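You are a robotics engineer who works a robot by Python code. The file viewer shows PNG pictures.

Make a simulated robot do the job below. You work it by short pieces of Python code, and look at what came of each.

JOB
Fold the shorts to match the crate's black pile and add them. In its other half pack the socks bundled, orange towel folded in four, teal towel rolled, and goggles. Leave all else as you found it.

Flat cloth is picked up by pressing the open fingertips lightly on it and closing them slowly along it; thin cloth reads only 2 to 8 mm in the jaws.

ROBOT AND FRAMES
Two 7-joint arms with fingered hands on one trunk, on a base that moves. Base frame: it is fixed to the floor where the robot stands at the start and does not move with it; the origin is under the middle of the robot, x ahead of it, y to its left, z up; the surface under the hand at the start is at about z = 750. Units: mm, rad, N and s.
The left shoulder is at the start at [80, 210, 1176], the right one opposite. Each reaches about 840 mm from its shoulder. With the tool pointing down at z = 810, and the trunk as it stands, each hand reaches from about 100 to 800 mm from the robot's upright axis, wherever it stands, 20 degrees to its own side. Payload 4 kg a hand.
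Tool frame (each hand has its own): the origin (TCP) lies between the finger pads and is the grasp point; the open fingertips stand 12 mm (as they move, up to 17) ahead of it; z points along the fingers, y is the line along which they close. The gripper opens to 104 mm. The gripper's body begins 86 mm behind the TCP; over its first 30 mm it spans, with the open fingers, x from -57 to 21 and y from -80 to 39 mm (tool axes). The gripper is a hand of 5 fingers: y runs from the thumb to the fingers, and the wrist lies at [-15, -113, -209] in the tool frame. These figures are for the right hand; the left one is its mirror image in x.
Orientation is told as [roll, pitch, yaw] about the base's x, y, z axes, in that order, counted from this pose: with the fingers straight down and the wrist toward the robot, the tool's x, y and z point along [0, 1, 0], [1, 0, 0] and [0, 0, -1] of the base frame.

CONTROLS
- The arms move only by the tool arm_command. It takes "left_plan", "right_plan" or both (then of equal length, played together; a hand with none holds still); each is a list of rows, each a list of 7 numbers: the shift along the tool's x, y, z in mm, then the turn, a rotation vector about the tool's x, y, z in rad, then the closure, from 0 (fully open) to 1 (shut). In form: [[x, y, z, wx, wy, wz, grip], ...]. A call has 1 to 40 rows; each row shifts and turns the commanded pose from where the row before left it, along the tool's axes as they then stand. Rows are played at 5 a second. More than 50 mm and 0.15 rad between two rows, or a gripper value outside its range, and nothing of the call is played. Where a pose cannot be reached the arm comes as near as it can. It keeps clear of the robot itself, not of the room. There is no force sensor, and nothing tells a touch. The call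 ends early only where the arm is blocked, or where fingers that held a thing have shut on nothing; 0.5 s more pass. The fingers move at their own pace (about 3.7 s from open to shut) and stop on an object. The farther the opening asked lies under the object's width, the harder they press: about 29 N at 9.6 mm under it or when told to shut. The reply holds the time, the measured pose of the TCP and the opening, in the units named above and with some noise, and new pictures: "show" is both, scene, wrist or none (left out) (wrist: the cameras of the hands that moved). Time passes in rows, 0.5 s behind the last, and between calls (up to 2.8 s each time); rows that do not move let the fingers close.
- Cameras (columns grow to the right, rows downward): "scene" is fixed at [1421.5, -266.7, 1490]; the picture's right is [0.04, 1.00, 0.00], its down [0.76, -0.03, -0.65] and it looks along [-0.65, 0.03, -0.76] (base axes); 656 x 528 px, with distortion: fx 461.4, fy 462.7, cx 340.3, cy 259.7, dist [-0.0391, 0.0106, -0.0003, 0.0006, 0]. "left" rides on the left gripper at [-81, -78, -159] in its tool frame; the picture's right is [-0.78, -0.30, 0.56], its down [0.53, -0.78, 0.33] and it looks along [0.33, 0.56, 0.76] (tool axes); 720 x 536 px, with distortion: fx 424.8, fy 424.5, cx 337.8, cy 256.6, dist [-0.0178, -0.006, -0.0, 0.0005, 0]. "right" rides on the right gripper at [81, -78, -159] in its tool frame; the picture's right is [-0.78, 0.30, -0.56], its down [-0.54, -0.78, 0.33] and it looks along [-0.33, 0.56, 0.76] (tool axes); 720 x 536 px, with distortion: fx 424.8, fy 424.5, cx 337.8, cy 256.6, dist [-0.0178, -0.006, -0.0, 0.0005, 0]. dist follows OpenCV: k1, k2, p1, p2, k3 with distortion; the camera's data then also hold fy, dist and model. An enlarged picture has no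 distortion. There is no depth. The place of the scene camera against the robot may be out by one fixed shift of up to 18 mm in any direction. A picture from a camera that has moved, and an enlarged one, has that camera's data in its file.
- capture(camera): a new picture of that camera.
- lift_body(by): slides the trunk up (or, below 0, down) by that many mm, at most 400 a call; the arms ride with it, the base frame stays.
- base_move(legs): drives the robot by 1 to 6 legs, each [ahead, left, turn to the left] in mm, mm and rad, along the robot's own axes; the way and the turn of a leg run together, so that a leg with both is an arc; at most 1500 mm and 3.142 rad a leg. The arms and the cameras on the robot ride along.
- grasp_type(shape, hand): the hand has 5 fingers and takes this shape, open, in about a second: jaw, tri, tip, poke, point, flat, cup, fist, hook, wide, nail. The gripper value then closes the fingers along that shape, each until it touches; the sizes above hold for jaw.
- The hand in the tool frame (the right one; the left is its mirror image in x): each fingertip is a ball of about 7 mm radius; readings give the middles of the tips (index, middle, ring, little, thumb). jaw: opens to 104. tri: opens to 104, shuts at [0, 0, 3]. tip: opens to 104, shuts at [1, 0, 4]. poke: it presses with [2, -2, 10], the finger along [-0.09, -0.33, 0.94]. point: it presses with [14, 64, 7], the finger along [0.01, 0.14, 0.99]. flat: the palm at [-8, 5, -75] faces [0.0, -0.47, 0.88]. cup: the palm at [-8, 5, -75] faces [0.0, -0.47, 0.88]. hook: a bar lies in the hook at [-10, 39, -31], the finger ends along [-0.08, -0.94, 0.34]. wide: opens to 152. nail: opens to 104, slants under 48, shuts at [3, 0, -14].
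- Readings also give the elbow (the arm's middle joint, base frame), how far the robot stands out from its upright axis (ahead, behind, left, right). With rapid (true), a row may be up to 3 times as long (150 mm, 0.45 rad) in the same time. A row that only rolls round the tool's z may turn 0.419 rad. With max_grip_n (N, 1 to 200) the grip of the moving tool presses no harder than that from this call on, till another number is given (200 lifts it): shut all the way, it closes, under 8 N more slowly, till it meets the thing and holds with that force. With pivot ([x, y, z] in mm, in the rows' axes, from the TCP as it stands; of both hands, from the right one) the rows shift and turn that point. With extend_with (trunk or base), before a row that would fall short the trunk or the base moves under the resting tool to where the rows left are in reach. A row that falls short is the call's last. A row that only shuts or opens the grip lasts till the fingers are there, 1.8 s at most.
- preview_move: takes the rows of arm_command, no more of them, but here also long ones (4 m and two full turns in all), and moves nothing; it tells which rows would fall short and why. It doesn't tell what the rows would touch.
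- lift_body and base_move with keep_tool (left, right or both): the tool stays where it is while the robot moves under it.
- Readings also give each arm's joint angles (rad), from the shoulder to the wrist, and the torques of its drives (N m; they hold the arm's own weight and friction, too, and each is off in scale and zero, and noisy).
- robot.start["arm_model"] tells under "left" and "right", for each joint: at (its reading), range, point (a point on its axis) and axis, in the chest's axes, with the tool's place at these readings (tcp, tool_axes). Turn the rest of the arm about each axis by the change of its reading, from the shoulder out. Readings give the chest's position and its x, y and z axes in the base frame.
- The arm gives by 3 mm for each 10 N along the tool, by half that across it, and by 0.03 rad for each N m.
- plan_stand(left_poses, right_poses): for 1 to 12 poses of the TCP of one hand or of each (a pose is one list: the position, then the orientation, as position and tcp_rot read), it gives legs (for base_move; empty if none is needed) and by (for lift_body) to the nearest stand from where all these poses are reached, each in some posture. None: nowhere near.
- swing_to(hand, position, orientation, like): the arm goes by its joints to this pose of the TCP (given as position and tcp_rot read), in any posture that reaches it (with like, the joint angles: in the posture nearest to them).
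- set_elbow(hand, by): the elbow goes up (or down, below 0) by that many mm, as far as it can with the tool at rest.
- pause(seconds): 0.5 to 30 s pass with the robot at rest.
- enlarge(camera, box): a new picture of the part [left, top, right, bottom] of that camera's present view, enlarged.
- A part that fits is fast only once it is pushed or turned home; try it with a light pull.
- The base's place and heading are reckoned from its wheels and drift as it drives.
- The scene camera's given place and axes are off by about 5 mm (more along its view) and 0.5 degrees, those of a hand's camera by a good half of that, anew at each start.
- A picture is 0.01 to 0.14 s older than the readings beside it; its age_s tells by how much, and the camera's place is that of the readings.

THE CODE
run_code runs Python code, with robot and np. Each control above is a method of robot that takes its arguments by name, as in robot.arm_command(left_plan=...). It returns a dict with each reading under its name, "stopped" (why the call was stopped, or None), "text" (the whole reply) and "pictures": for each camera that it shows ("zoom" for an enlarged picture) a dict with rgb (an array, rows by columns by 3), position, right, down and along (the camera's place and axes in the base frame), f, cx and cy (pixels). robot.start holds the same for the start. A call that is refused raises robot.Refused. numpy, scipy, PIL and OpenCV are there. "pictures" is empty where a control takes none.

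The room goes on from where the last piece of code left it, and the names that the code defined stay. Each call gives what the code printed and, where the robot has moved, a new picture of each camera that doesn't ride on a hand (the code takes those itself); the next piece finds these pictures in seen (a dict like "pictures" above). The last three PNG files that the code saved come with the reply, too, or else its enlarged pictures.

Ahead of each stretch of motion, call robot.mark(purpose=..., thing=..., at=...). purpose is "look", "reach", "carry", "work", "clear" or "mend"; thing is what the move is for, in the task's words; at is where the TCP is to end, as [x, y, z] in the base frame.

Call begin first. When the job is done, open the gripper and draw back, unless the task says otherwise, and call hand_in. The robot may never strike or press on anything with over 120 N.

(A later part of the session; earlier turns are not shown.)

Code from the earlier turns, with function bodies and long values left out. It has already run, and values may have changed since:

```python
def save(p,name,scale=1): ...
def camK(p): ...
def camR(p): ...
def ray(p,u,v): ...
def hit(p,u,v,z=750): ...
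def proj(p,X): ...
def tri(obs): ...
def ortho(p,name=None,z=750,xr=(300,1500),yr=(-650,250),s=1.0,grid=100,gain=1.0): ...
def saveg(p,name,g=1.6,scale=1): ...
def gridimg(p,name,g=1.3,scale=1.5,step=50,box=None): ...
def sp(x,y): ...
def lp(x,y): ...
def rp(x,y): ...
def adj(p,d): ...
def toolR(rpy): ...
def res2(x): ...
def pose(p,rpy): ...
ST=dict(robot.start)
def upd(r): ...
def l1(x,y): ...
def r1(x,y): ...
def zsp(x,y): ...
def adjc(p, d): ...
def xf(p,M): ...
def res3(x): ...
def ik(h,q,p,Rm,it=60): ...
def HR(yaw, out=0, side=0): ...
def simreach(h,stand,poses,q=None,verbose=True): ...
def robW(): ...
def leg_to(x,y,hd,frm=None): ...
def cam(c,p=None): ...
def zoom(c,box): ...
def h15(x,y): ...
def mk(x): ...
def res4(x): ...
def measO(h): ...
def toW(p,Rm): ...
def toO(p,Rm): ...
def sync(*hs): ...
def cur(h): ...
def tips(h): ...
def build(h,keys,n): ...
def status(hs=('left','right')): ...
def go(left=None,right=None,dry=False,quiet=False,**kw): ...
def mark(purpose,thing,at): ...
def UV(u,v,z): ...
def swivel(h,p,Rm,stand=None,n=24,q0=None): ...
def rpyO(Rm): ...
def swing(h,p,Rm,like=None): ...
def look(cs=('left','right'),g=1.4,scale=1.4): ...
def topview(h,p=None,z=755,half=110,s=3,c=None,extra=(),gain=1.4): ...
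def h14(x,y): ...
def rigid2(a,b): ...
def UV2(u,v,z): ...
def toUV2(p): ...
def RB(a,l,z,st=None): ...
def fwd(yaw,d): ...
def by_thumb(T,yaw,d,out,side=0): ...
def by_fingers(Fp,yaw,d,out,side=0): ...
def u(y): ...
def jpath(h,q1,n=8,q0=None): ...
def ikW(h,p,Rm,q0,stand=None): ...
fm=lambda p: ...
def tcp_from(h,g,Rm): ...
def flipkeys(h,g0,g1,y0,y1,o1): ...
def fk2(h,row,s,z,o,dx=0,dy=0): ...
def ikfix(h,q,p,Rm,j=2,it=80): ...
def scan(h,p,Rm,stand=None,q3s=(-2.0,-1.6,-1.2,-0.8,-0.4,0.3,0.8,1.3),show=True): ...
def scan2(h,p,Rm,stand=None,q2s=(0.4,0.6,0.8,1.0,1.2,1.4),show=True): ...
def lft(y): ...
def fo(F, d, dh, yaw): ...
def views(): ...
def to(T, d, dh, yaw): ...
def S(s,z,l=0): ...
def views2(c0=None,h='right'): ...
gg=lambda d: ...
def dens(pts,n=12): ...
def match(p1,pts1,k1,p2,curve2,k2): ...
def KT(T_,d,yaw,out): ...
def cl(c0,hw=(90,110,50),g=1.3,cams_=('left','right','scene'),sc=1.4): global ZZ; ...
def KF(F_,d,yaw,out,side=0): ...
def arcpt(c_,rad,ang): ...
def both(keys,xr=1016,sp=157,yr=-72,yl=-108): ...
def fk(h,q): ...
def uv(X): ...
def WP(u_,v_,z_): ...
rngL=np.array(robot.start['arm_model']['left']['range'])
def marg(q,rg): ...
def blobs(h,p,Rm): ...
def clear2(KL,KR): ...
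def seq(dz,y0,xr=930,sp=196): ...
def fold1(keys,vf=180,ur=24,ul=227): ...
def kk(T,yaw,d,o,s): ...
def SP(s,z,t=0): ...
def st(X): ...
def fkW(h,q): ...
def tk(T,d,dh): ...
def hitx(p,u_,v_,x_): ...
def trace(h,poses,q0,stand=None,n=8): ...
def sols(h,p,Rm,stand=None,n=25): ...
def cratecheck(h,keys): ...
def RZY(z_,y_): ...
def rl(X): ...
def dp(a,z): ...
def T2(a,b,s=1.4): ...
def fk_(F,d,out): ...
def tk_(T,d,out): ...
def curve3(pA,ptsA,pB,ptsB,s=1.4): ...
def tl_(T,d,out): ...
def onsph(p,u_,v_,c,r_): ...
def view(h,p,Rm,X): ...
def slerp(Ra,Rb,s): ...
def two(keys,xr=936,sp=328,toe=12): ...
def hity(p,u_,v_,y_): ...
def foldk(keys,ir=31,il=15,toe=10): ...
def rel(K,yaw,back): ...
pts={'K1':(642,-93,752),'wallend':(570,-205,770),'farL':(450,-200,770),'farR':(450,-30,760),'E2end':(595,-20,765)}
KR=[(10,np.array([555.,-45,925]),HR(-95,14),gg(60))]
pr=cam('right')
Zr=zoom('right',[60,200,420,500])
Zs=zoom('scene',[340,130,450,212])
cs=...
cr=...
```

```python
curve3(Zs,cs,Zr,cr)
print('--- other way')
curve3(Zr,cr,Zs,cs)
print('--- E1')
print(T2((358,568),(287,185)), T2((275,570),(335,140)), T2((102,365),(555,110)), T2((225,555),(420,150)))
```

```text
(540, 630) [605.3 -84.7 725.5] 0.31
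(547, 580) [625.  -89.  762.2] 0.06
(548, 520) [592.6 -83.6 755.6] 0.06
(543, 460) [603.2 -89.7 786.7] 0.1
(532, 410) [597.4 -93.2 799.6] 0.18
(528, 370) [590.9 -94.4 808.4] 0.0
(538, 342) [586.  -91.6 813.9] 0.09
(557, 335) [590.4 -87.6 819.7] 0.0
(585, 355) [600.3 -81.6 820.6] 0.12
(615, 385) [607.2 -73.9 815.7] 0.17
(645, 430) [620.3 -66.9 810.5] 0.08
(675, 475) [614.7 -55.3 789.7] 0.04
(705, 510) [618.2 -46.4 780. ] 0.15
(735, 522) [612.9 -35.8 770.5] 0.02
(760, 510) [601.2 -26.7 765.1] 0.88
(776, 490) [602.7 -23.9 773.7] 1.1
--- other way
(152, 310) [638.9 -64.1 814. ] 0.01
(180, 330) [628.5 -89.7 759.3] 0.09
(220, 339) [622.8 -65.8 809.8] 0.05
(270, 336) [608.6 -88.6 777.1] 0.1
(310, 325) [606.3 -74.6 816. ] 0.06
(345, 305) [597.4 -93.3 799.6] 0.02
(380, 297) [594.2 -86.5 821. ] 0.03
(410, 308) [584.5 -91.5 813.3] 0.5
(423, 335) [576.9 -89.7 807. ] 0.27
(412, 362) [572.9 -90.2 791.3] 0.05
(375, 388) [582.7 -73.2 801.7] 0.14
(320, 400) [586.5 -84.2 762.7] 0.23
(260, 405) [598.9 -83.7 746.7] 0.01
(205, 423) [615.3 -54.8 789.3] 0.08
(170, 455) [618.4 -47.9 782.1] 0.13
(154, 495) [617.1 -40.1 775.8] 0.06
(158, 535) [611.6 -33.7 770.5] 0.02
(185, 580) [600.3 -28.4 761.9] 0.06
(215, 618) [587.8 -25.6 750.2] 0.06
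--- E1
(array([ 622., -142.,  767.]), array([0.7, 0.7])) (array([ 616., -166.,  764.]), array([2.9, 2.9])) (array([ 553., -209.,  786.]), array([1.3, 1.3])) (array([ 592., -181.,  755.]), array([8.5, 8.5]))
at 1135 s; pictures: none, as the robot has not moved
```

```python
Za=zoom('right',[90,380,230,480]); saveg(Za,'s1.png',1.3,1.2)
Zb=zoom('right',[190,400,320,510]); saveg(Zb,'s2.png',1.3,1.2)
Zc=zoom('scene',[395,148,445,195]); saveg(Zc,'s3.png',1.4,1.2)
```

```text
at 1135 s; pictures: s1.png, s2.png, s3.png
```

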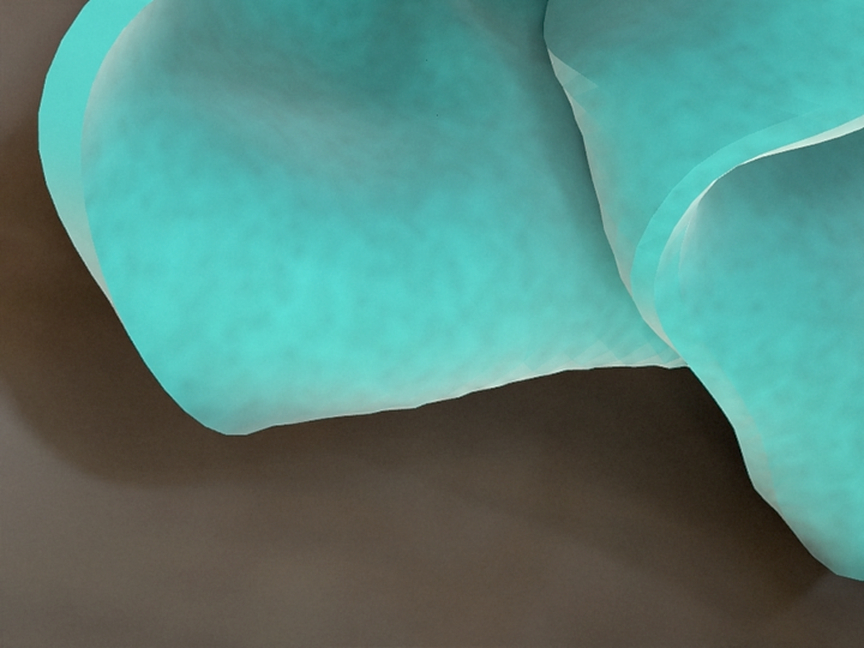

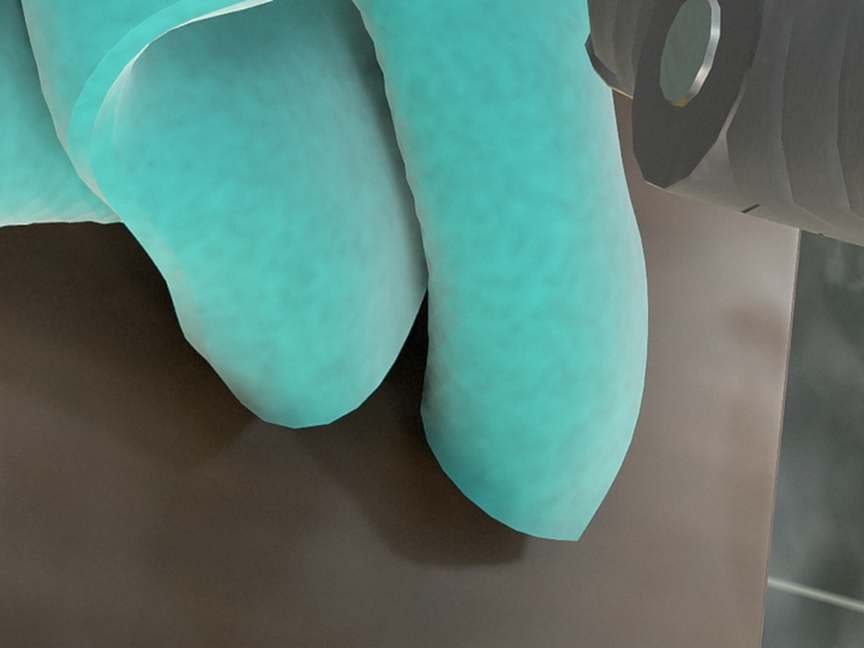

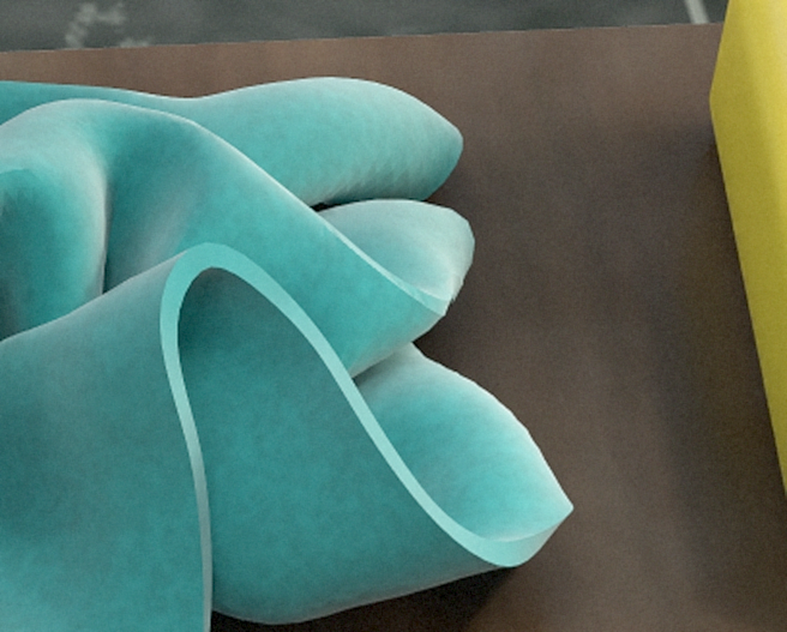

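```python
print(robW())
```

```text
(np.float64(927.3360597273116), np.float64(414.6144233055133), np.float64(-82.83009326698101), np.float64(1187.2))
at 1135 s; pictures: none, as the robot has not moved
```

```python
x_,y_,hd_,zc_=robW()
print(rngL.round(2).tolist())
qL=np.array(ST['left_joint angles'])
for zc2 in (1187,1120,1080):
  for yaw,out,side in [(-112,40,0),(-120,38,0),(-120,38,-12),(-130,35,0)]:
    p,Rm,g=by_thumb((612,-104,759),yaw,54,out,side)
    print(zc2,yaw,out,side,p.round())
    dz=zc2-1187
    pc,Rc=cur('left')
    q=trace('left',[(pc+[0,0,dz],Rc),(np.array([950,-120,960.+dz]),HR(-115,35)),(p+[20,40,80],Rm),(p,Rm)],qL,(x_,y_,hd_,zc2))
```

```text
[[-1.87, 1.87], [-1.15, 2.16], [-2.57, 2.57], [0.03, 2.57], [-2.86, 2.86], [-2.01, 2.01], [-3.0, 3.0]]
1187 -112 40 0 [ 605. -121.  779.]
   [ 950. -120.  960.] err 0.2 [ 0.54  0.65 -1.31  1.83  0.09 -0.79  0.57] elbow [1271.  236.  945.]
   [625. -81. 859.] err 0.3 [-0.83  0.89 -1.    0.73 -0.7  -0.91  1.64] elbow [1013.  181.  990.]
   [ 605. -121.  779.] err 18.3 [-1.07  1.   -1.06  0.08 -0.88 -0.62  2.15] elbow [ 956.  204. 1019.]
1187 -120 38 0 [ 602. -121.  778.]
   [ 950. -120.  960.] err 0.2 [ 0.54  0.65 -1.31  1.83  0.09 -0.79  0.57] elbow [1271.  236.  945.]
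   [622. -81. 858.] err 0.1 [-0.73  0.86 -1.01  0.82 -0.64 -0.75  1.51] elbow [1035.  173.  984.]
   [ 602. -121.  778.] err 8.8 [-1.03  1.01 -1.1   0.07 -0.97 -0.48  2.22] elbow [ 962.  196. 1021.]
1187 -120 38 -12 [ 606. -123.  778.]
   [ 950. -120.  960.] err 0.2 [ 0.54  0.65 -1.31  1.83  0.09 -0.79  0.57] elbow [1271.  236.  945.]
   [626. -83. 858.] err 0.1 [-0.68  0.8  -0.93  0.86 -0.69 -0.64  1.66] elbow [1050.  180.  970.]
   [ 606. -123.  778.] err 9.4 [-0.93  0.96 -0.99  0.2  -1.14 -0.44  2.41] elbow [ 986.  186. 1006.]
1187 -130 35 0 [ 599. -120.  777.]
   [ 950. -120.  960.] err 0.2 [ 0.54  0.65 -1.31  1.83  0.09 -0.79  0.57] elbow [1271.  236.  945.]
   [619. -80. 857.] err 0.1 [-0.64  0.86 -1.02  0.87 -0.45 -0.55  1.27] elbow [1054.  164.  984.]
   [ 599. -120.  777.] err 4.2 [-0.95  1.01 -1.06  0.12 -1.22 -0.28  2.32] elbow [ 976.  182. 1020.]
1120 -112 40 0 [ 605. -121.  779.]
   [ 950. -120.  893.] err 0.2 [ 0.54  0.65 -1.31  1.83  0.09 -0.79  0.57] elbow [1271.  236.  878.]
   [625. -81. 859.] err 0.1 [-0.76  0.94 -1.01  0.91 -0.55 -1.    1.44] elbow [1019.  164.  936.]
   [ 605. -121.  779.] err 0.1 [-0.98  1.04 -1.05  0.31 -0.71 -0.73  1.86] elbow [967. 184. 960.]
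1120 -120 38 0 [ 602. -121.  778.]
   [ 950. -120.  893.] err 0.2 [ 0.54  0.65 -1.31  1.83  0.09 -0.79  0.57] elbow [1271.  236.  878.]
   [622. -81. 858.] err 0.0 [-0.67  0.93 -1.02  0.99 -0.45 -0.86  1.31] elbow [1039.  155.  933.]
   [ 602. -121.  778.] err 0.0 [-0.86  1.   -1.04  0.45 -0.68 -0.59  1.73] elbow [994. 169. 950.]
1120 -120 38 -12 [ 606. -123.  778.]
   [ 950. -120.  893.] err 0.2 [ 0.54  0.65 -1.31  1.83  0.09 -0.79  0.57] elbow [1271.  236.  878.]
   [626. -83. 858.] err 0.0 [-0.62  0.87 -0.96  1.04 -0.46 -0.76  1.44] elbow [1055.  162.  918.]
   [ 606. -123.  778.] err 0.0 [-0.8   0.95 -0.95  0.52 -0.78 -0.5   1.9 ] elbow [1012.  169.  936.]
1120 -130 35 0 [ 599. -120.  777.]
   [ 950. -120.  893.] err 0.2 [ 0.54  0.65 -1.31  1.83  0.09 -0.79  0.57] elbow [1271.  236.  878.]
   [619. -80. 857.] err 0.0 [-0.57  0.95 -1.06  1.03 -0.21 -0.68  1.09] elbow [1059.  142.  937.]
   [ 599. -120.  777.] err 0.1 [-0.77  0.98 -0.98  0.52 -0.56 -0.37  1.47] elbow [1013.  159.  945.]
1080 -112 40 0 [ 605. -121.  779.]
   [ 950. -120.  853.] err 0.2 [ 0.54  0.65 -1.31  1.83  0.09 -0.79  0.57] elbow [1271.  236.  838.]
   [625. -81. 859.] err 0.1 [-0.74  0.99 -1.    0.99 -0.47 -1.06  1.35] elbow [1018.  154.  908.]
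   [ 605. -121.  779.] err 0.3 [-0.89  1.04 -1.03  0.51 -0.6  -0.8   1.67] elbow [983. 169. 920.]
1080 -120 38 0 [ 602. -121.  778.]
   [ 950. -120.  853.] err 0.2 [ 0.54  0.65 -1.31  1.83  0.09 -0.79  0.57] elbow [1271.  236.  838.]
   [622. -81. 858.] err 0.0 [-0.65  0.99 -1.02  1.06 -0.35 -0.92  1.22] elbow [1038.  144.  906.]
   [ 602. -121.  778.] err 0.0 [-0.79  1.01 -1.03  0.61 -0.54 -0.66  1.53] elbow [1006.  157.  914.]
1080 -120 38 -12 [ 606. -123.  778.]
   [ 950. -120.  853.] err 0.2 [ 0.54  0.65 -1.31  1.83  0.09 -0.79  0.57] elbow [1271.  236.  838.]
   [626. -83. 858.] err 0.0 [-0.6   0.93 -0.97  1.11 -0.35 -0.83  1.34] elbow [1054.  150.  891.]
   [ 606. -123.  778.] err 0.0 [-0.74  0.96 -0.95  0.67 -0.59 -0.57  1.67] elbow [1023.  159.  899.]
1080 -130 35 0 [ 599. -120.  777.]
   [ 950. -120.  853.] err 0.2 [ 0.54  0.65 -1.31  1.83  0.09 -0.79  0.57] elbow [1271.  236.  838.]
   [619. -80. 857.] err 0.0 [-0.56  1.01 -1.06  1.09 -0.11 -0.76  1.01] elbow [1058.  131.  913.]
   [ 599. -120.  777.] err 0.0 [-0.7   1.01 -1.02  0.66 -0.33 -0.46  1.25] elbow [1024.  147.  913.]
at 1135 s; pictures: none, as the robot has not moved
```

```python
pL,RL,gL=by_thumb((634,-58,800+85),-118,56,38)
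print(pL)
KL=[(12,np.array([960.,-110,985]),HR(-116,34),gg(56)),(24,pL,RL,gL)]
KR=[(12,np.array([490.,-85,1075]),HR(-90,22),gg(56)),(24,None,None,None)]
go(left=KL,right=KR,dry=True); print(clear2(KL,KR)[-8:])
```

```text
[624.50854475 -75.85083109 904.60255357]
left max step 34.9 rot 0.010
right max step 21.0 rot 0.014
right hand would fall short: row 3, 4, 5, 6, 7, 8, 9, 10 (row 3: the arm would meet the robot's body; short by 9.0 mm and 0.0 rad; another posture of the arm reaches the last pose; with extend_with the robot looks for a place from which the rows are in reach)
left fingertips at the last pose, as now bent (base frame): [[635.0, -100.0, 921.0], [651.0, -108.0, 921.0], [667.0, -114.0, 924.0], [683.0, -115.0, 935.0], [662.0, -59.0, 884.0]]
right fingertips at the last pose, as now bent (base frame): [[525.0, -119.0, 1082.0], [508.0, -121.0, 1083.0], [491.0, -120.0, 1086.0], [476.0, -118.0, 1098.0], [517.0, -64.0, 1060.0]]
left model: max err 0.0 lowest elbow [1213.  187.  954.] last elbow [1037.  157. 1000.] q [-0.69  0.92 -1.09  0.95 -0.48 -0.89  1.42]
right model: max err 6.9 lowest elbow [ 438.  373. 1225.] last elbow [ 485.  366. 1354.] q [ 1.84  2.13 -1.9   1.82  2.65 -0.17 -0.61]
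[(229, 346), (212, 322), (197, 300), (184, 279), (174, 260), (168, 243), (155, 229), (139, 217)]
at 1135 s; pictures: scene
```

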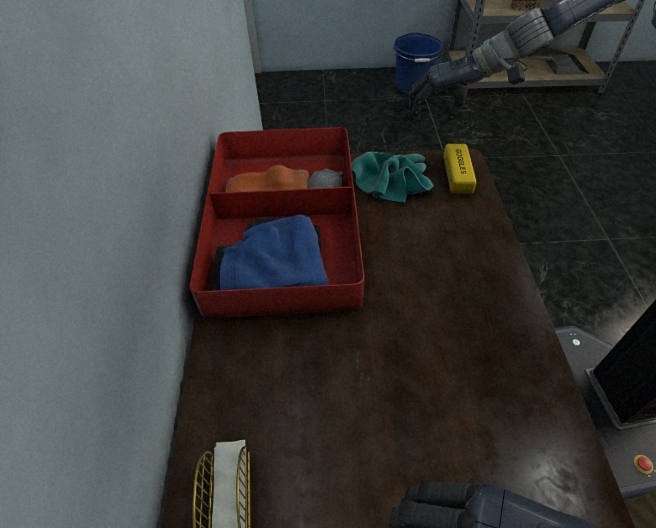

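```python
for pr_,Rr_ in [((500,-170,1050),HR(-92,30)),((520,-180,1060),HR(-95,34))]:
    KR=[(4,np.array([540.,-100,960]),HR(-95,22),gg(56)),(12,np.array(pr_,float),Rr_,gg(56)),(24,None,None,None)]
    go(left=KL,right=KR,dry=True); print(clear2(KL,KR)[-4:])
```

```text
left max step 34.9 rot 0.010
right max step 20.1 rot 0.035
every row is in reach
left fingertips at the last pose, as now bent (base frame): [[635.0, -100.0, 921.0], [651.0, -108.0, 921.0], [667.0, -114.0, 924.0], [683.0, -115.0, 935.0], [662.0, -59.0, 884.0]]
right fingertips at the last pose, as now bent (base frame): [[536.0, -203.0, 1062.0], [519.0, -204.0, 1062.0], [502.0, -202.0, 1066.0], [488.0, -197.0, 1077.0], [531.0, -151.0, 1032.0]]
left model: max err 0.0 lowest elbow [1213.  187.  954.] last elbow [1037.  157. 1000.] q [-0.69  0.92 -1.09  0.95 -0.48 -0.89  1.42]
right model: max err 0.3 lowest elbow [ 432.  356. 1182.] last elbow [ 439.  316. 1263.] q [ 1.64  1.81 -1.84  1.7   0.91 -0.19  0.92]
[(141, 254), (128, 238), (119, 224), (113, 213)]
left max step 34.9 rot 0.010
right max step 21.5 rot 0.035
every row is in reach
left fingertips at the last pose, as now bent (base frame): [[635.0, -100.0, 921.0], [651.0, -108.0, 921.0], [667.0, -114.0, 924.0], [683.0, -115.0, 935.0], [662.0, -59.0, 884.0]]
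right fingertips at the last pose, as now bent (base frame): [[555.0, -212.0, 1074.0], [538.0, -212.0, 1074.0], [522.0, -209.0, 1077.0], [508.0, -203.0, 1088.0], [552.0, -162.0, 1041.0]]
left model: max err 0.0 lowest elbow [1213.  187.  954.] last elbow [1037.  157. 1000.] q [-0.69  0.92 -1.09  0.95 -0.48 -0.89  1.42]
right model: max err 0.3 lowest elbow [ 432.  356. 1182.] last elbow [ 429.  316. 1201.] q [ 1.64  1.61 -1.67  1.77  0.66 -0.4   1.01]
[(120, 248), (110, 234), (104, 222), (102, 214)]
at 1135 s; pictures: scene
```

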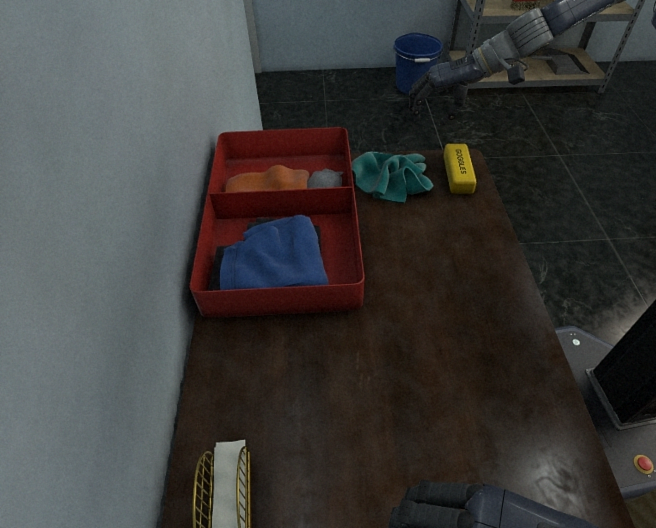

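```python
mark('reach','teal towel',[606,-121,778])
KR=[(4,np.array([540.,-100,960]),HR(-95,22),gg(56)),(12,np.array([505.,-175,1050]),HR(-93,32),gg(56)),(24,None,None,None)]
r=go(left=KL,right=KR)
if not r['stopped']:
    r=robot.lift_body(by=-80); upd(r); sync(); status()
    cl((615,-95,775),(110,110,45),cams_=('left','scene'))
```

```text
left at [624.7 -76.3 904.5] off [ 0.2 -0.5 -0.1] rot off [-0.  -0.1  0.2] open 42.7 elbow [1039.  157.  997.] q [-0.68  0.91 -1.08  0.97 -0.49 -0.9   1.41] tq [0.68, 12.87, 3.09, 5.32, -1.2, 0.23, -0.06]
   tips [[-5.8, 28.3, 3.8], [10.8, 28.7, 3.7], [28.1, 28.1, 0.2], [42.1, 31.2, -12.0], [0.2, -28.4, 3.9]] low z [911.9 912.3 914.7 926.2 876.9]
right at [ 504.5 -174.2 1050. ] off [-0.5  0.8  0. ] rot off [-0.1 -0.1 -0.1] open 40.8 elbow [ 431.  323. 1226.] q [ 1.67  1.69 -1.74  1.74  0.78 -0.28  0.94] tq [0.37, 10.51, 8.26, -0.94, -0.2, 1.09, 0.03]
   tips [[6.3, 28.1, 4.3], [-11.7, 28.2, 4.2], [-28.0, 28.6, -0.7], [-41.3, 31.2, -11.4], [-0.2, -29.4, 2.9]] low z [1054.3 1054.4 1058.7 1069.1 1024.9]
t 1140.4 chest z 1188.0
left at [625.4 -76.  825.2] off [0. 0. 0.] rot off [0. 0. 0.] open 42.7 elbow [1039.  156.  917.] q [-0.68  0.92 -1.09  0.98 -0.49 -0.91  1.41] tq [0.39, 12.65, 3.3, 4.82, -1.14, 0.32, -0.05]
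   tips [[-5.8, 28.3, 3.8], [10.8, 28.7, 3.7], [28.1, 28.1, 0.2], [42.1, 31.2, -12.0], [0.2, -28.4, 3.9]] low z [832.6 833.  835.4 846.9 797.6]
right at [ 505.7 -173.5  970.9] off [0. 0. 0.] rot off [0. 0. 0.] open 40.8 elbow [ 432.  322. 1149.] q [ 1.67  1.7  -1.74  1.74  0.78 -0.28  0.96] tq [-0.17, 10.7, 7.68, -1.47, -0.21, 1.22, 0.03]
   tips [[6.3, 28.1, 4.3], [-11.7, 28.2, 4.2], [-28.0, 28.6, -0.7], [-41.3, 31.2, -11.4], [-0.2, -29.4, 2.9]] low z [975.2 975.3 979.6 990.1 945.8]
t 1142.0 chest z 1107.3
at 1142 s; pictures: scene, s1.png, s3.png
```

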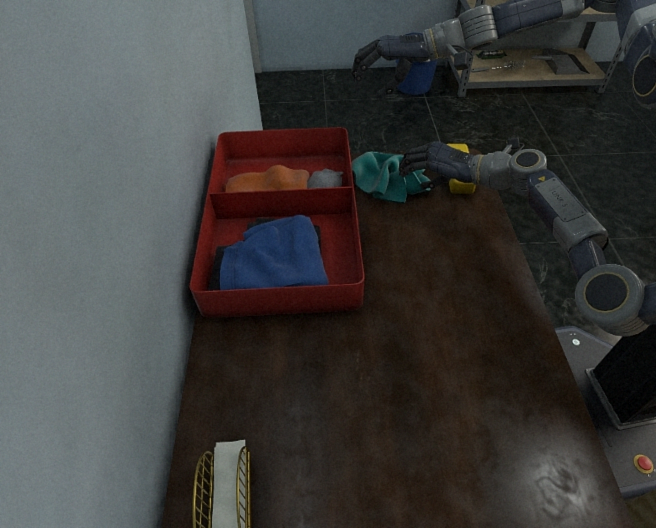

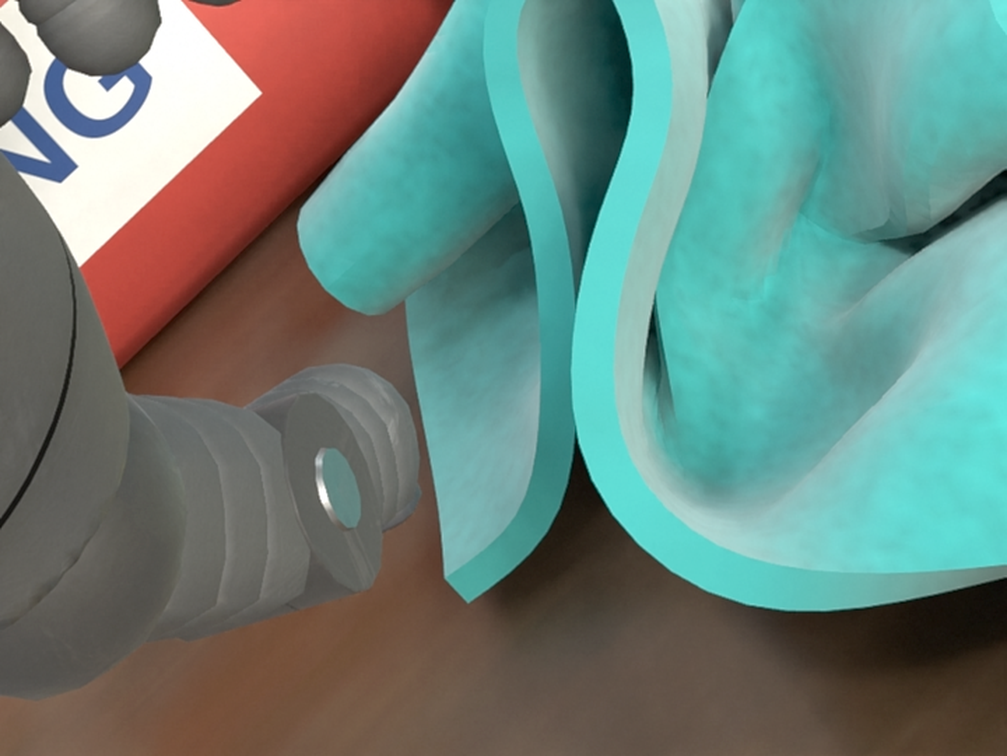

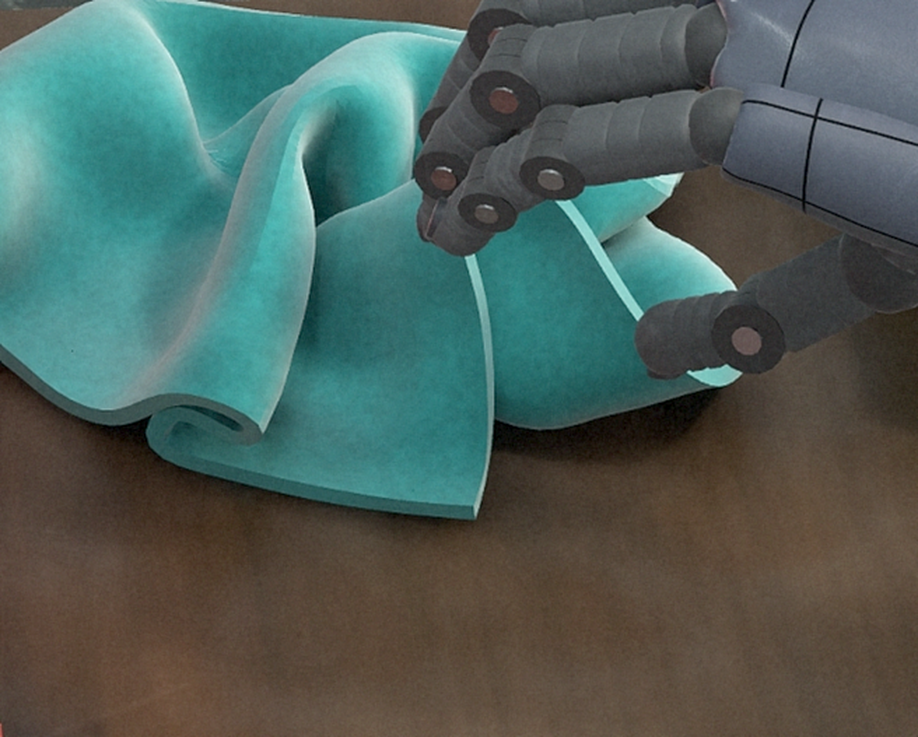

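```python
Zl=ZZ['left']; Zs2=ZZ['scene']
cl_=[(458,587),(500,558),(535,518),(553,460),(557,380),(553,280),(538,200),(515,130),(503,60)]
print('K1', tri([(Zl,458/1.4,587/1.4),(Zs2,476/1.4,512/1.4)]))
curve3(Zl,cl_,Zs2,[(476,512),(484,470),(490,420),(490,370),(486,320),(478,280),(470,255)])
print('leg2')
curve3(Zl,[(650,100),(620,230),(595,350),(605,440),(670,540),(780,588),(900,585)],Zs,[(557,335),(585,355),(615,385),(645,430),(675,475),(705,510),(735,522),(760,510),(776,490)])
print('Sfold',tri([(Zl,345/1.4,300/1.4),(Zs2,262/1.4,430/1.4)]))
```

```text
K1 (array([637.4893019 , -93.66546257, 757.74315936]), [np.float64(2.682598809970175), np.float64(2.682598809970263)])
(458, 587) [635.6 -91.3 761.9] 0.01
(500, 558) [629.7 -89.8 761.8] 0.02
(535, 518) [623.6 -88.5 763.1] 0.01
(553, 460) [617.6 -87.5 767.6] 0.05
(557, 380) [611.2 -87.5 774.7] 0.02
(553, 280) [604.  -88.5 783.7] 0.04
(538, 200) [599.  -90.6 791.3] 0.01
(515, 130) [596.5 -92.8 797.1] 1.74
(503, 60) [594.7 -93.8 800.7] 5.79
leg2
(650, 100) [585.8 -71.5 801.4] 0.06
(620, 230) [598.4 -64.5 797.1] 0.07
(595, 350) [609. -59. 793.] 0.08
(605, 440) [614.5 -54.2 788.2] 0.04
(670, 540) [616.7 -47.3 780.4] 0.06
(780, 588) [612.4 -41.2 773.1] 0.06
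(900, 585) [603.9 -39.1 765.7] 0.03
Sfold (array([ 623.06051525, -140.9802615 ,  770.92455482]), [np.float64(2.089893708491597), np.float64(2.089893708491567)])
at 1142 s; pictures: none, as the robot has not moved
```

```python
curve3(Zr,[(290,192),(330,222),(380,260),(430,287),(470,303)],Zs,[(362,570),(378,530),(392,480),(403,430),(408,400),(402,360),(400,330)])
print('crest'); curve3(Zr,[(320,165),(380,205),(440,235),(500,262)],Zs,[(330,545),(345,490),(360,430),(370,370),(385,320),(410,290)])
```

```text
(290, 192) [ 620.3 -138.4  770.8] 0.03
(330, 222) [ 606.2 -133.2  772.9] 0.01
(380, 260) [ 588.  -128.   773.5] 0.04
(430, 287) [ 571.7 -123.6  778. ] 0.02
(470, 303) [ 558.8 -122.6  780.9] 0.03
crest
(320, 165) [ 616.6 -148.1  776.6] 0.02
(380, 205) [ 595.7 -141.8  780.1] 0.03
(440, 235) [ 576.6 -136.3  787.1] 0.01
(500, 262) [ 558.4 -130.6  796. ] 0.01
at 1142 s; pictures: none, as the robot has not moved
```

```python
KL=[]
for n_,T_,d_,o_ in [(4,(628,-66,770),58,37),(7,(618,-84,761.5),56,37),(10,(612,-103,761),52,38)]:
    p_,R_,g_=by_thumb(T_,-118,d_,o_); KL.append((n_,p_,R_,g_))
r=go(left=KL)
cl((615,-100,770),(110,110,35),cams_=('left','scene'))
```

```text
left at [ 602.5 -119.   779.3] off [-0.7  0.4 -0.1] rot off [ 0.3  0.1 -0.3] open 36.9 elbow [1000.  163.  938.] q [-0.82  1.   -1.07  0.55 -0.6  -0.67  1.65] tq [0.04, 14.73, 2.35, 4.32, -0.88, -0.03, -0.02]
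   tips [[-6.3, 26.9, 4.1], [10.7, 26.2, 4.1], [27.7, 27.1, -0.3], [41.6, 28.6, -12.1], [-0.2, -25.8, 2.5]] low z [785.6 785.1 789.  799.2 754.5]
t 1144.3 chest z 1107.4
at 1144 s; pictures: scene, s1.png, s3.png
```

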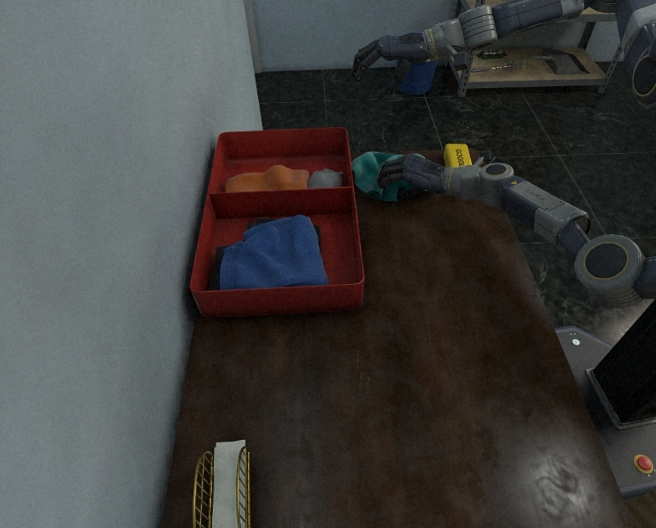

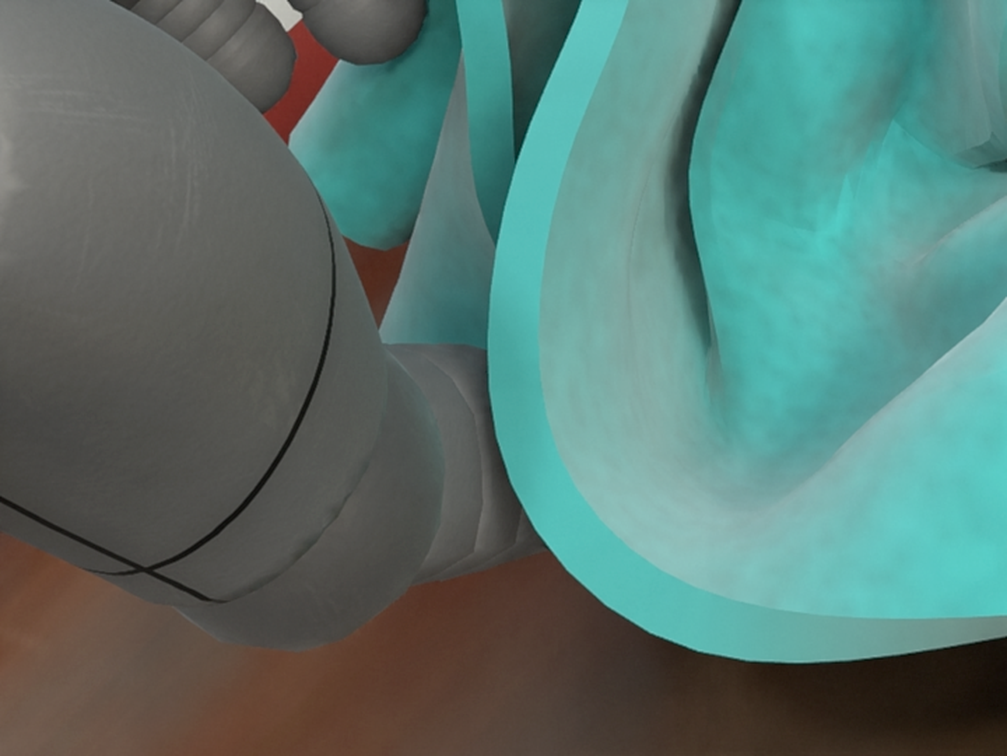

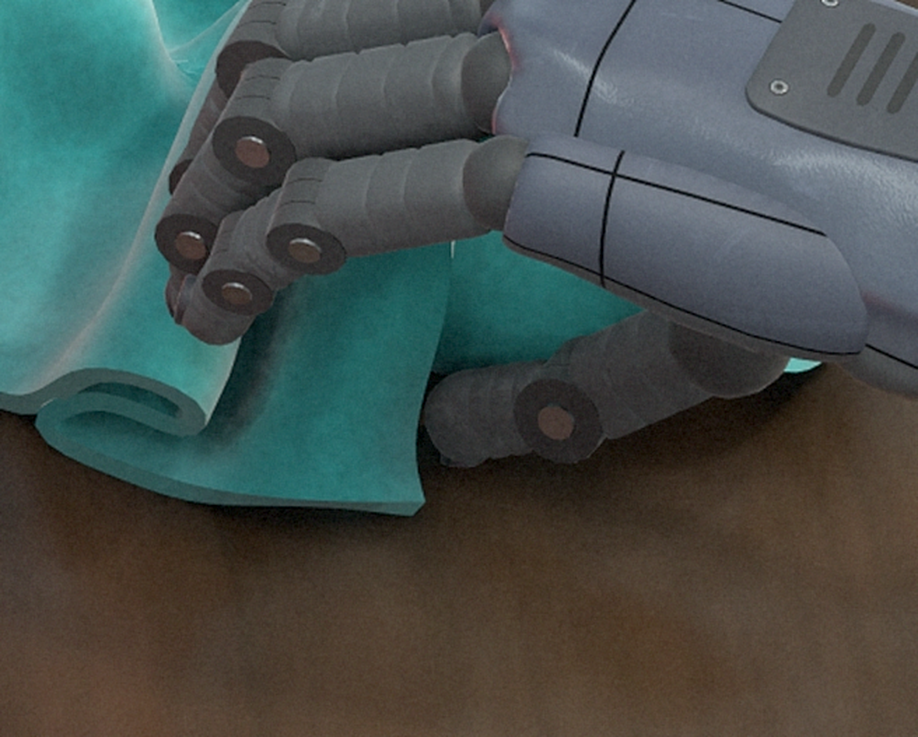

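```python
Zl=ZZ['left']; Zs2=ZZ['scene']
tp=tips('left'); print(np.round(tp,1))
for t_ in tp: print(np.ravel(proj(Zs2,t_)*1.4).round(), np.ravel(proj(Zl,t_)*1.4).round())
curve3(Zl,[(480,0),(488,80),(492,160),(500,220)],Zs2,[(420,500),(417,450),(422,400),(435,350),(445,300),(452,250)])
for z_ in (752,756,760): print(z_,hit(Zs2,418/1.4,512/1.4,z_).round(1))
pr=cam('right'); saveg(pr,'s2.png',1.3,1.2)
```

```text
[[ 585.8 -137.   792.6]
 [ 601.  -144.6  792.1]
 [ 616.9 -150.9  796. ]
 [ 632.1 -152.2  806.2]
 [ 611.2 -102.3  761.5]]
[250. 174.] [475. -75.]
[216. 234.] [359.   8.]
[190. 277.] [221.  67.]
[195. 289.] [58. 92.]
[447. 398.] [583. 401.]
(480, 0) [ 597.7 -104.2  792.3] 6.51
(488, 80) [ 599.7 -103.4  789.2] 2.81
(492, 160) [ 602.6 -103.   785.6] 0.03
(500, 220) [ 605.7 -103.8  780.3] 0.04
752 [ 630.4 -109.1  752. ]
756 [ 634.7 -110.   756. ]
760 [ 639.  -110.9  760. ]
at 1144 s; pictures: s2.png
```

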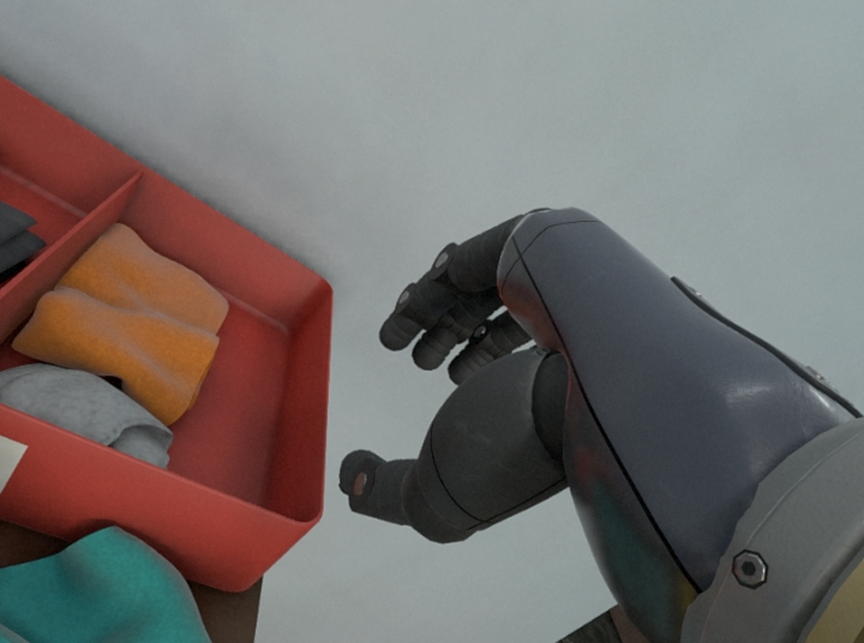

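```python
mark('mend','teal towel',[596,-135,780])
KL=[]
for n_,T_,d_,o_ in [(3,(602,-100,759),52,40),(6,(599,-115,759),52,41),(8,(603,-121,762),52,41)]:
    p_,R_,g_=by_thumb(T_,-118,d_,o_); KL.append((n_,p_,R_,g_))
r=go(left=KL)
cl((610,-110,770),(110,110,35),cams_=('left','scene'))
```

```text
left at [ 593.7 -136.7  781.6] off [-1.  -0.1  0.3] rot off [ 0.3 -0.   0. ] open 38.1 elbow [979. 168. 952.] q [-0.9   1.06 -1.09  0.36 -0.71 -0.61  1.84] tq [1.15, 13.49, 1.44, 3.44, -0.7, -0.49, -0.12]
   tips [[-6.3, 26.9, 4.1], [10.7, 26.2, 4.1], [27.7, 27.1, -0.3], [42.9, 27.5, -12.2], [-1.3, -27.6, 2.7]] low z [789.  788.5 792.4 801.7 754.6]
t 1146.2 chest z 1107.4
at 1146 s; pictures: scene, s1.png, s3.png
```

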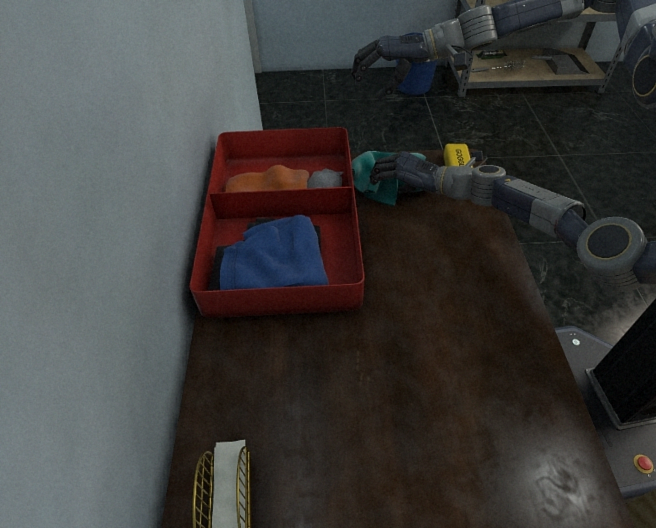

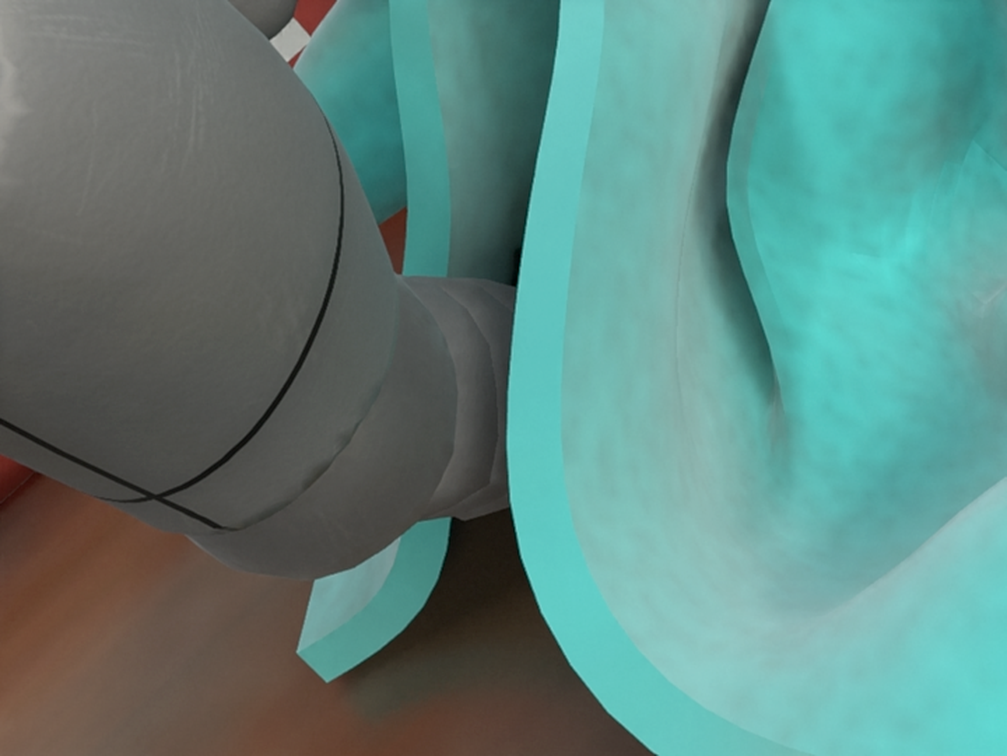

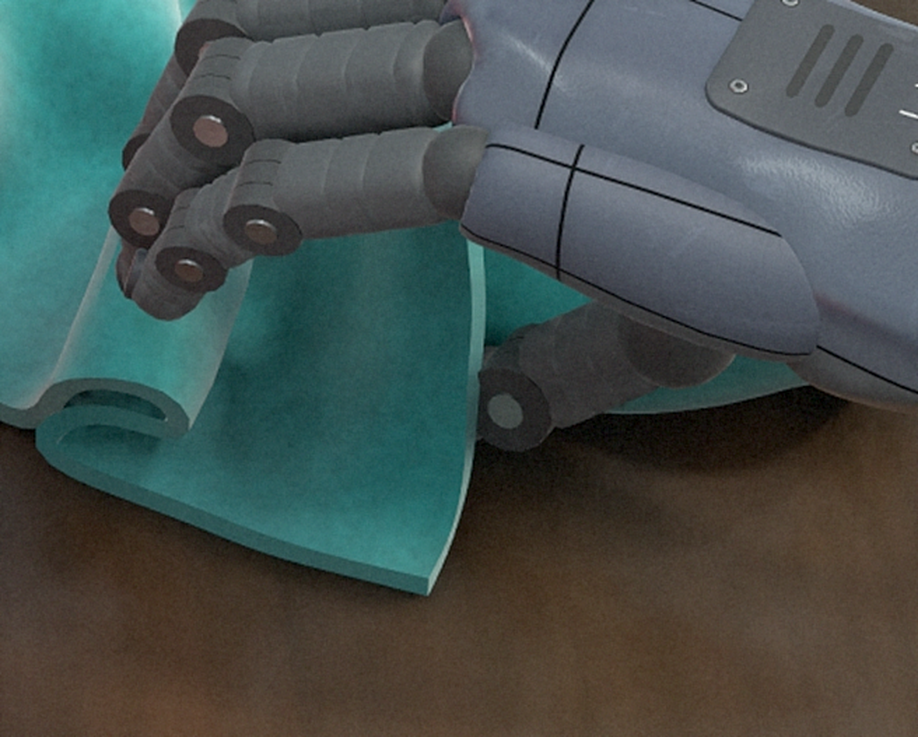

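```python
mark('reach','teal towel',[615,-120,784])
KL=[]
for n_,T_,d_,o_ in [(3,(612,-120,771),44,41),(6,(618,-118,778),28,40),(9,(619,-117,780),14,40),(11,(619,-117,780),14,40)]:
    p_,R_,g_=by_thumb(T_,-118,d_,o_); KL.append((n_,p_,R_,g_))
r=go(left=KL,max_grip_n=14)
cl((618,-115,778),(130,110,35),cams_=('left','scene'))
```

```text
left at [ 617.1 -120.5  786.1] off [-0.3 -0.5 -0.7] rot off [-0.1  0.3  0.1] open 5.5 elbow [1019.  160.  927.] q [-0.76  0.96 -1.08  0.66 -0.66 -0.71  1.66] tq [0.47, 14.17, 2.56, 4.84, -0.97, -0.09, -0.05]
   tips [[-6.1, 14.3, 3.9], [11.7, 0.8, 4.3], [28.3, 2.5, -0.5], [42.1, 2.8, -11.9], [-0.5, -10.5, 3.1]] low z [785.4 776.3 781.  789.8 770. ]
t 1148.9 chest z 1107.4
at 1149 s; pictures: scene, s1.png, s3.png
```

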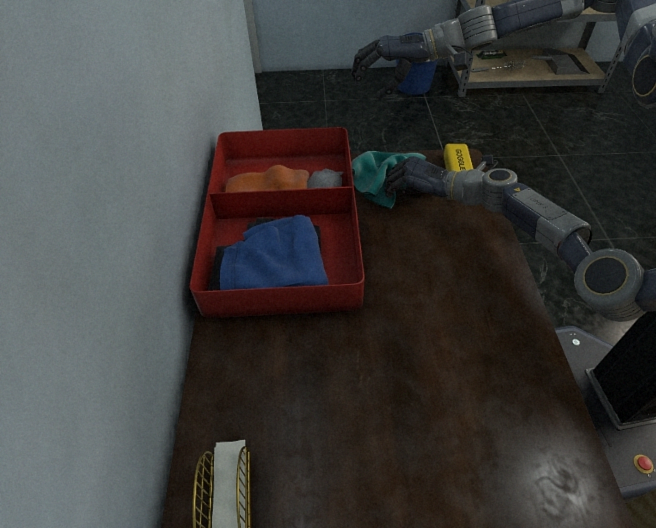

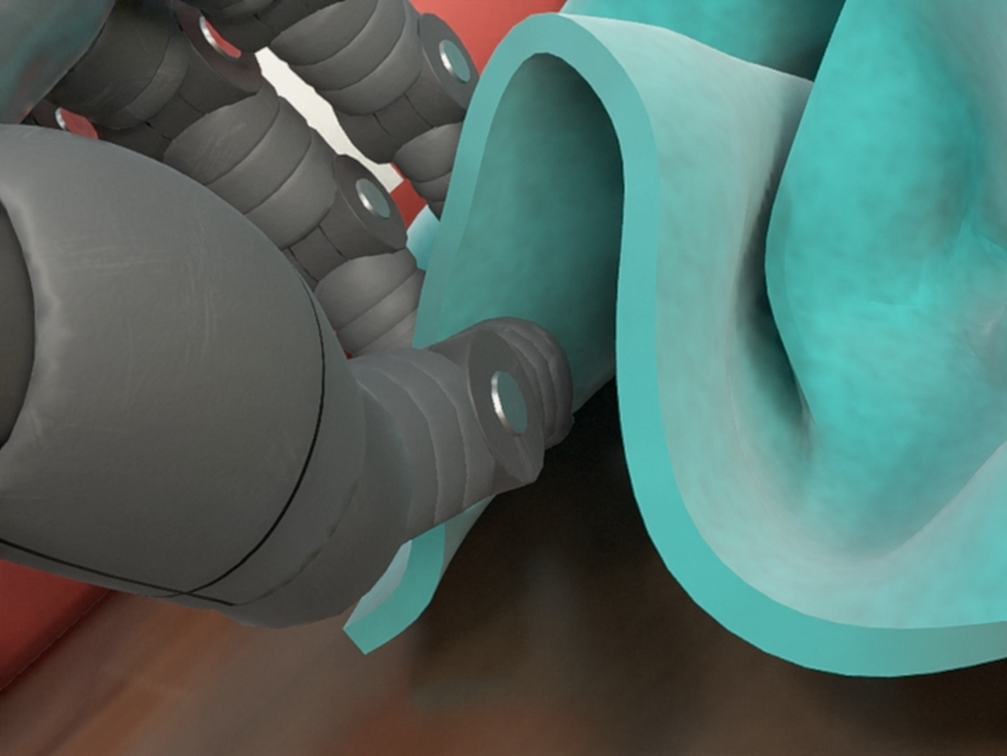

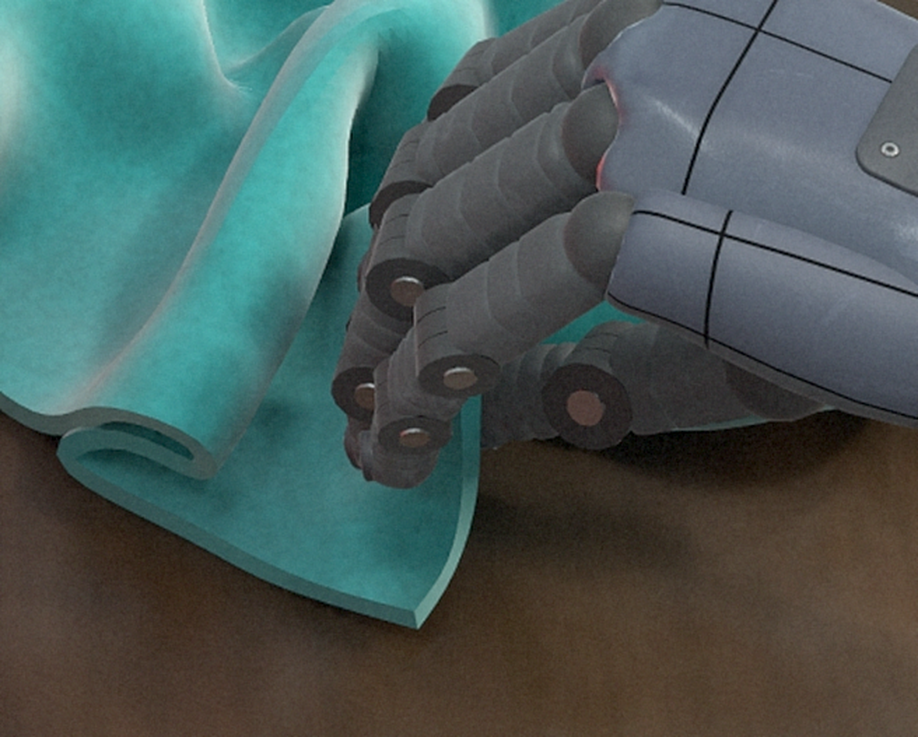

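```python
mark('carry','teal towel',[1060,-70,1265])
r=robot.lift_body(by=85); upd(r); sync(); status()
KL=[(7,np.array([740.,-110,1000]),HR(-119,40,4),1.0),(14,np.array([910.,-90,1170]),HR(-120,40,8),1.0),(21,np.array([1060.,-70,1255]),HR(-120,40,12),1.0)]
KR=[(21,None,None,None)]
print(clear2(KL,KR)[:10]); go(left=KL,dry=True)
cl((618,-115,840),(160,110,55),cams_=('left','scene'))
```

```text
left at [ 617.  -120.3  870.3] off [0. 0. 0.] rot off [0. 0. 0.] open 0.0 elbow [1019.  157. 1014.] q [-0.75  0.96 -1.12  0.66 -0.64 -0.72  1.67] tq [0.76, 14.39, 2.66, 4.75, -0.92, -0.24, -0.08]
   tips [[-6.4, 7.0, 5.0], [11.4, 1.8, 6.5], [29.0, -1.6, 0.9], [42.0, 2.5, -12.7], [0.1, -5.2, 4.0]] low z [864.  859.5 861.5 874.5 856.9]
right at [ 504.1 -173.8 1054.5] off [0. 0. 0.] rot off [0. 0. 0.] open 40.8 elbow [ 432.  322. 1232.] q [ 1.67  1.7  -1.74  1.74  0.78 -0.28  0.95] tq [0.17, 10.71, 8.58, -0.72, -0.12, 1.22, 0.03]
   tips [[6.3, 28.1, 4.3], [-11.7, 28.2, 4.2], [-28.0, 28.6, -0.7], [-41.3, 31.2, -11.4], [-0.2, -29.4, 2.9]] low z [1058.8 1058.9 1063.2 1073.6 1029.4]
t 1150.6 chest z 1191.8
[(129, 218), (128, 216), (121, 216), (117, 220), (117, 226), (120, 237), (128, 250), (138, 268), (151, 289), (170, 315)]
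left max step 37.4 rot 0.011
every row is in reach
left fingertips at the last pose, as now bent (base frame): [[1076.0, -66.0, 1258.0], [1093.0, -72.0, 1258.0], [1110.0, -74.0, 1263.0], [1123.0, -75.0, 1277.0], [1087.0, -61.0, 1252.0]]
left model: max err 0.0 lowest elbow [1106.  138.  997.] last elbow [1340.  156. 1099.] q [ 0.59  1.31 -0.62  2.02  0.97 -1.36  0.22]
at 1151 s; pictures: scene, s1.png, s3.png
```

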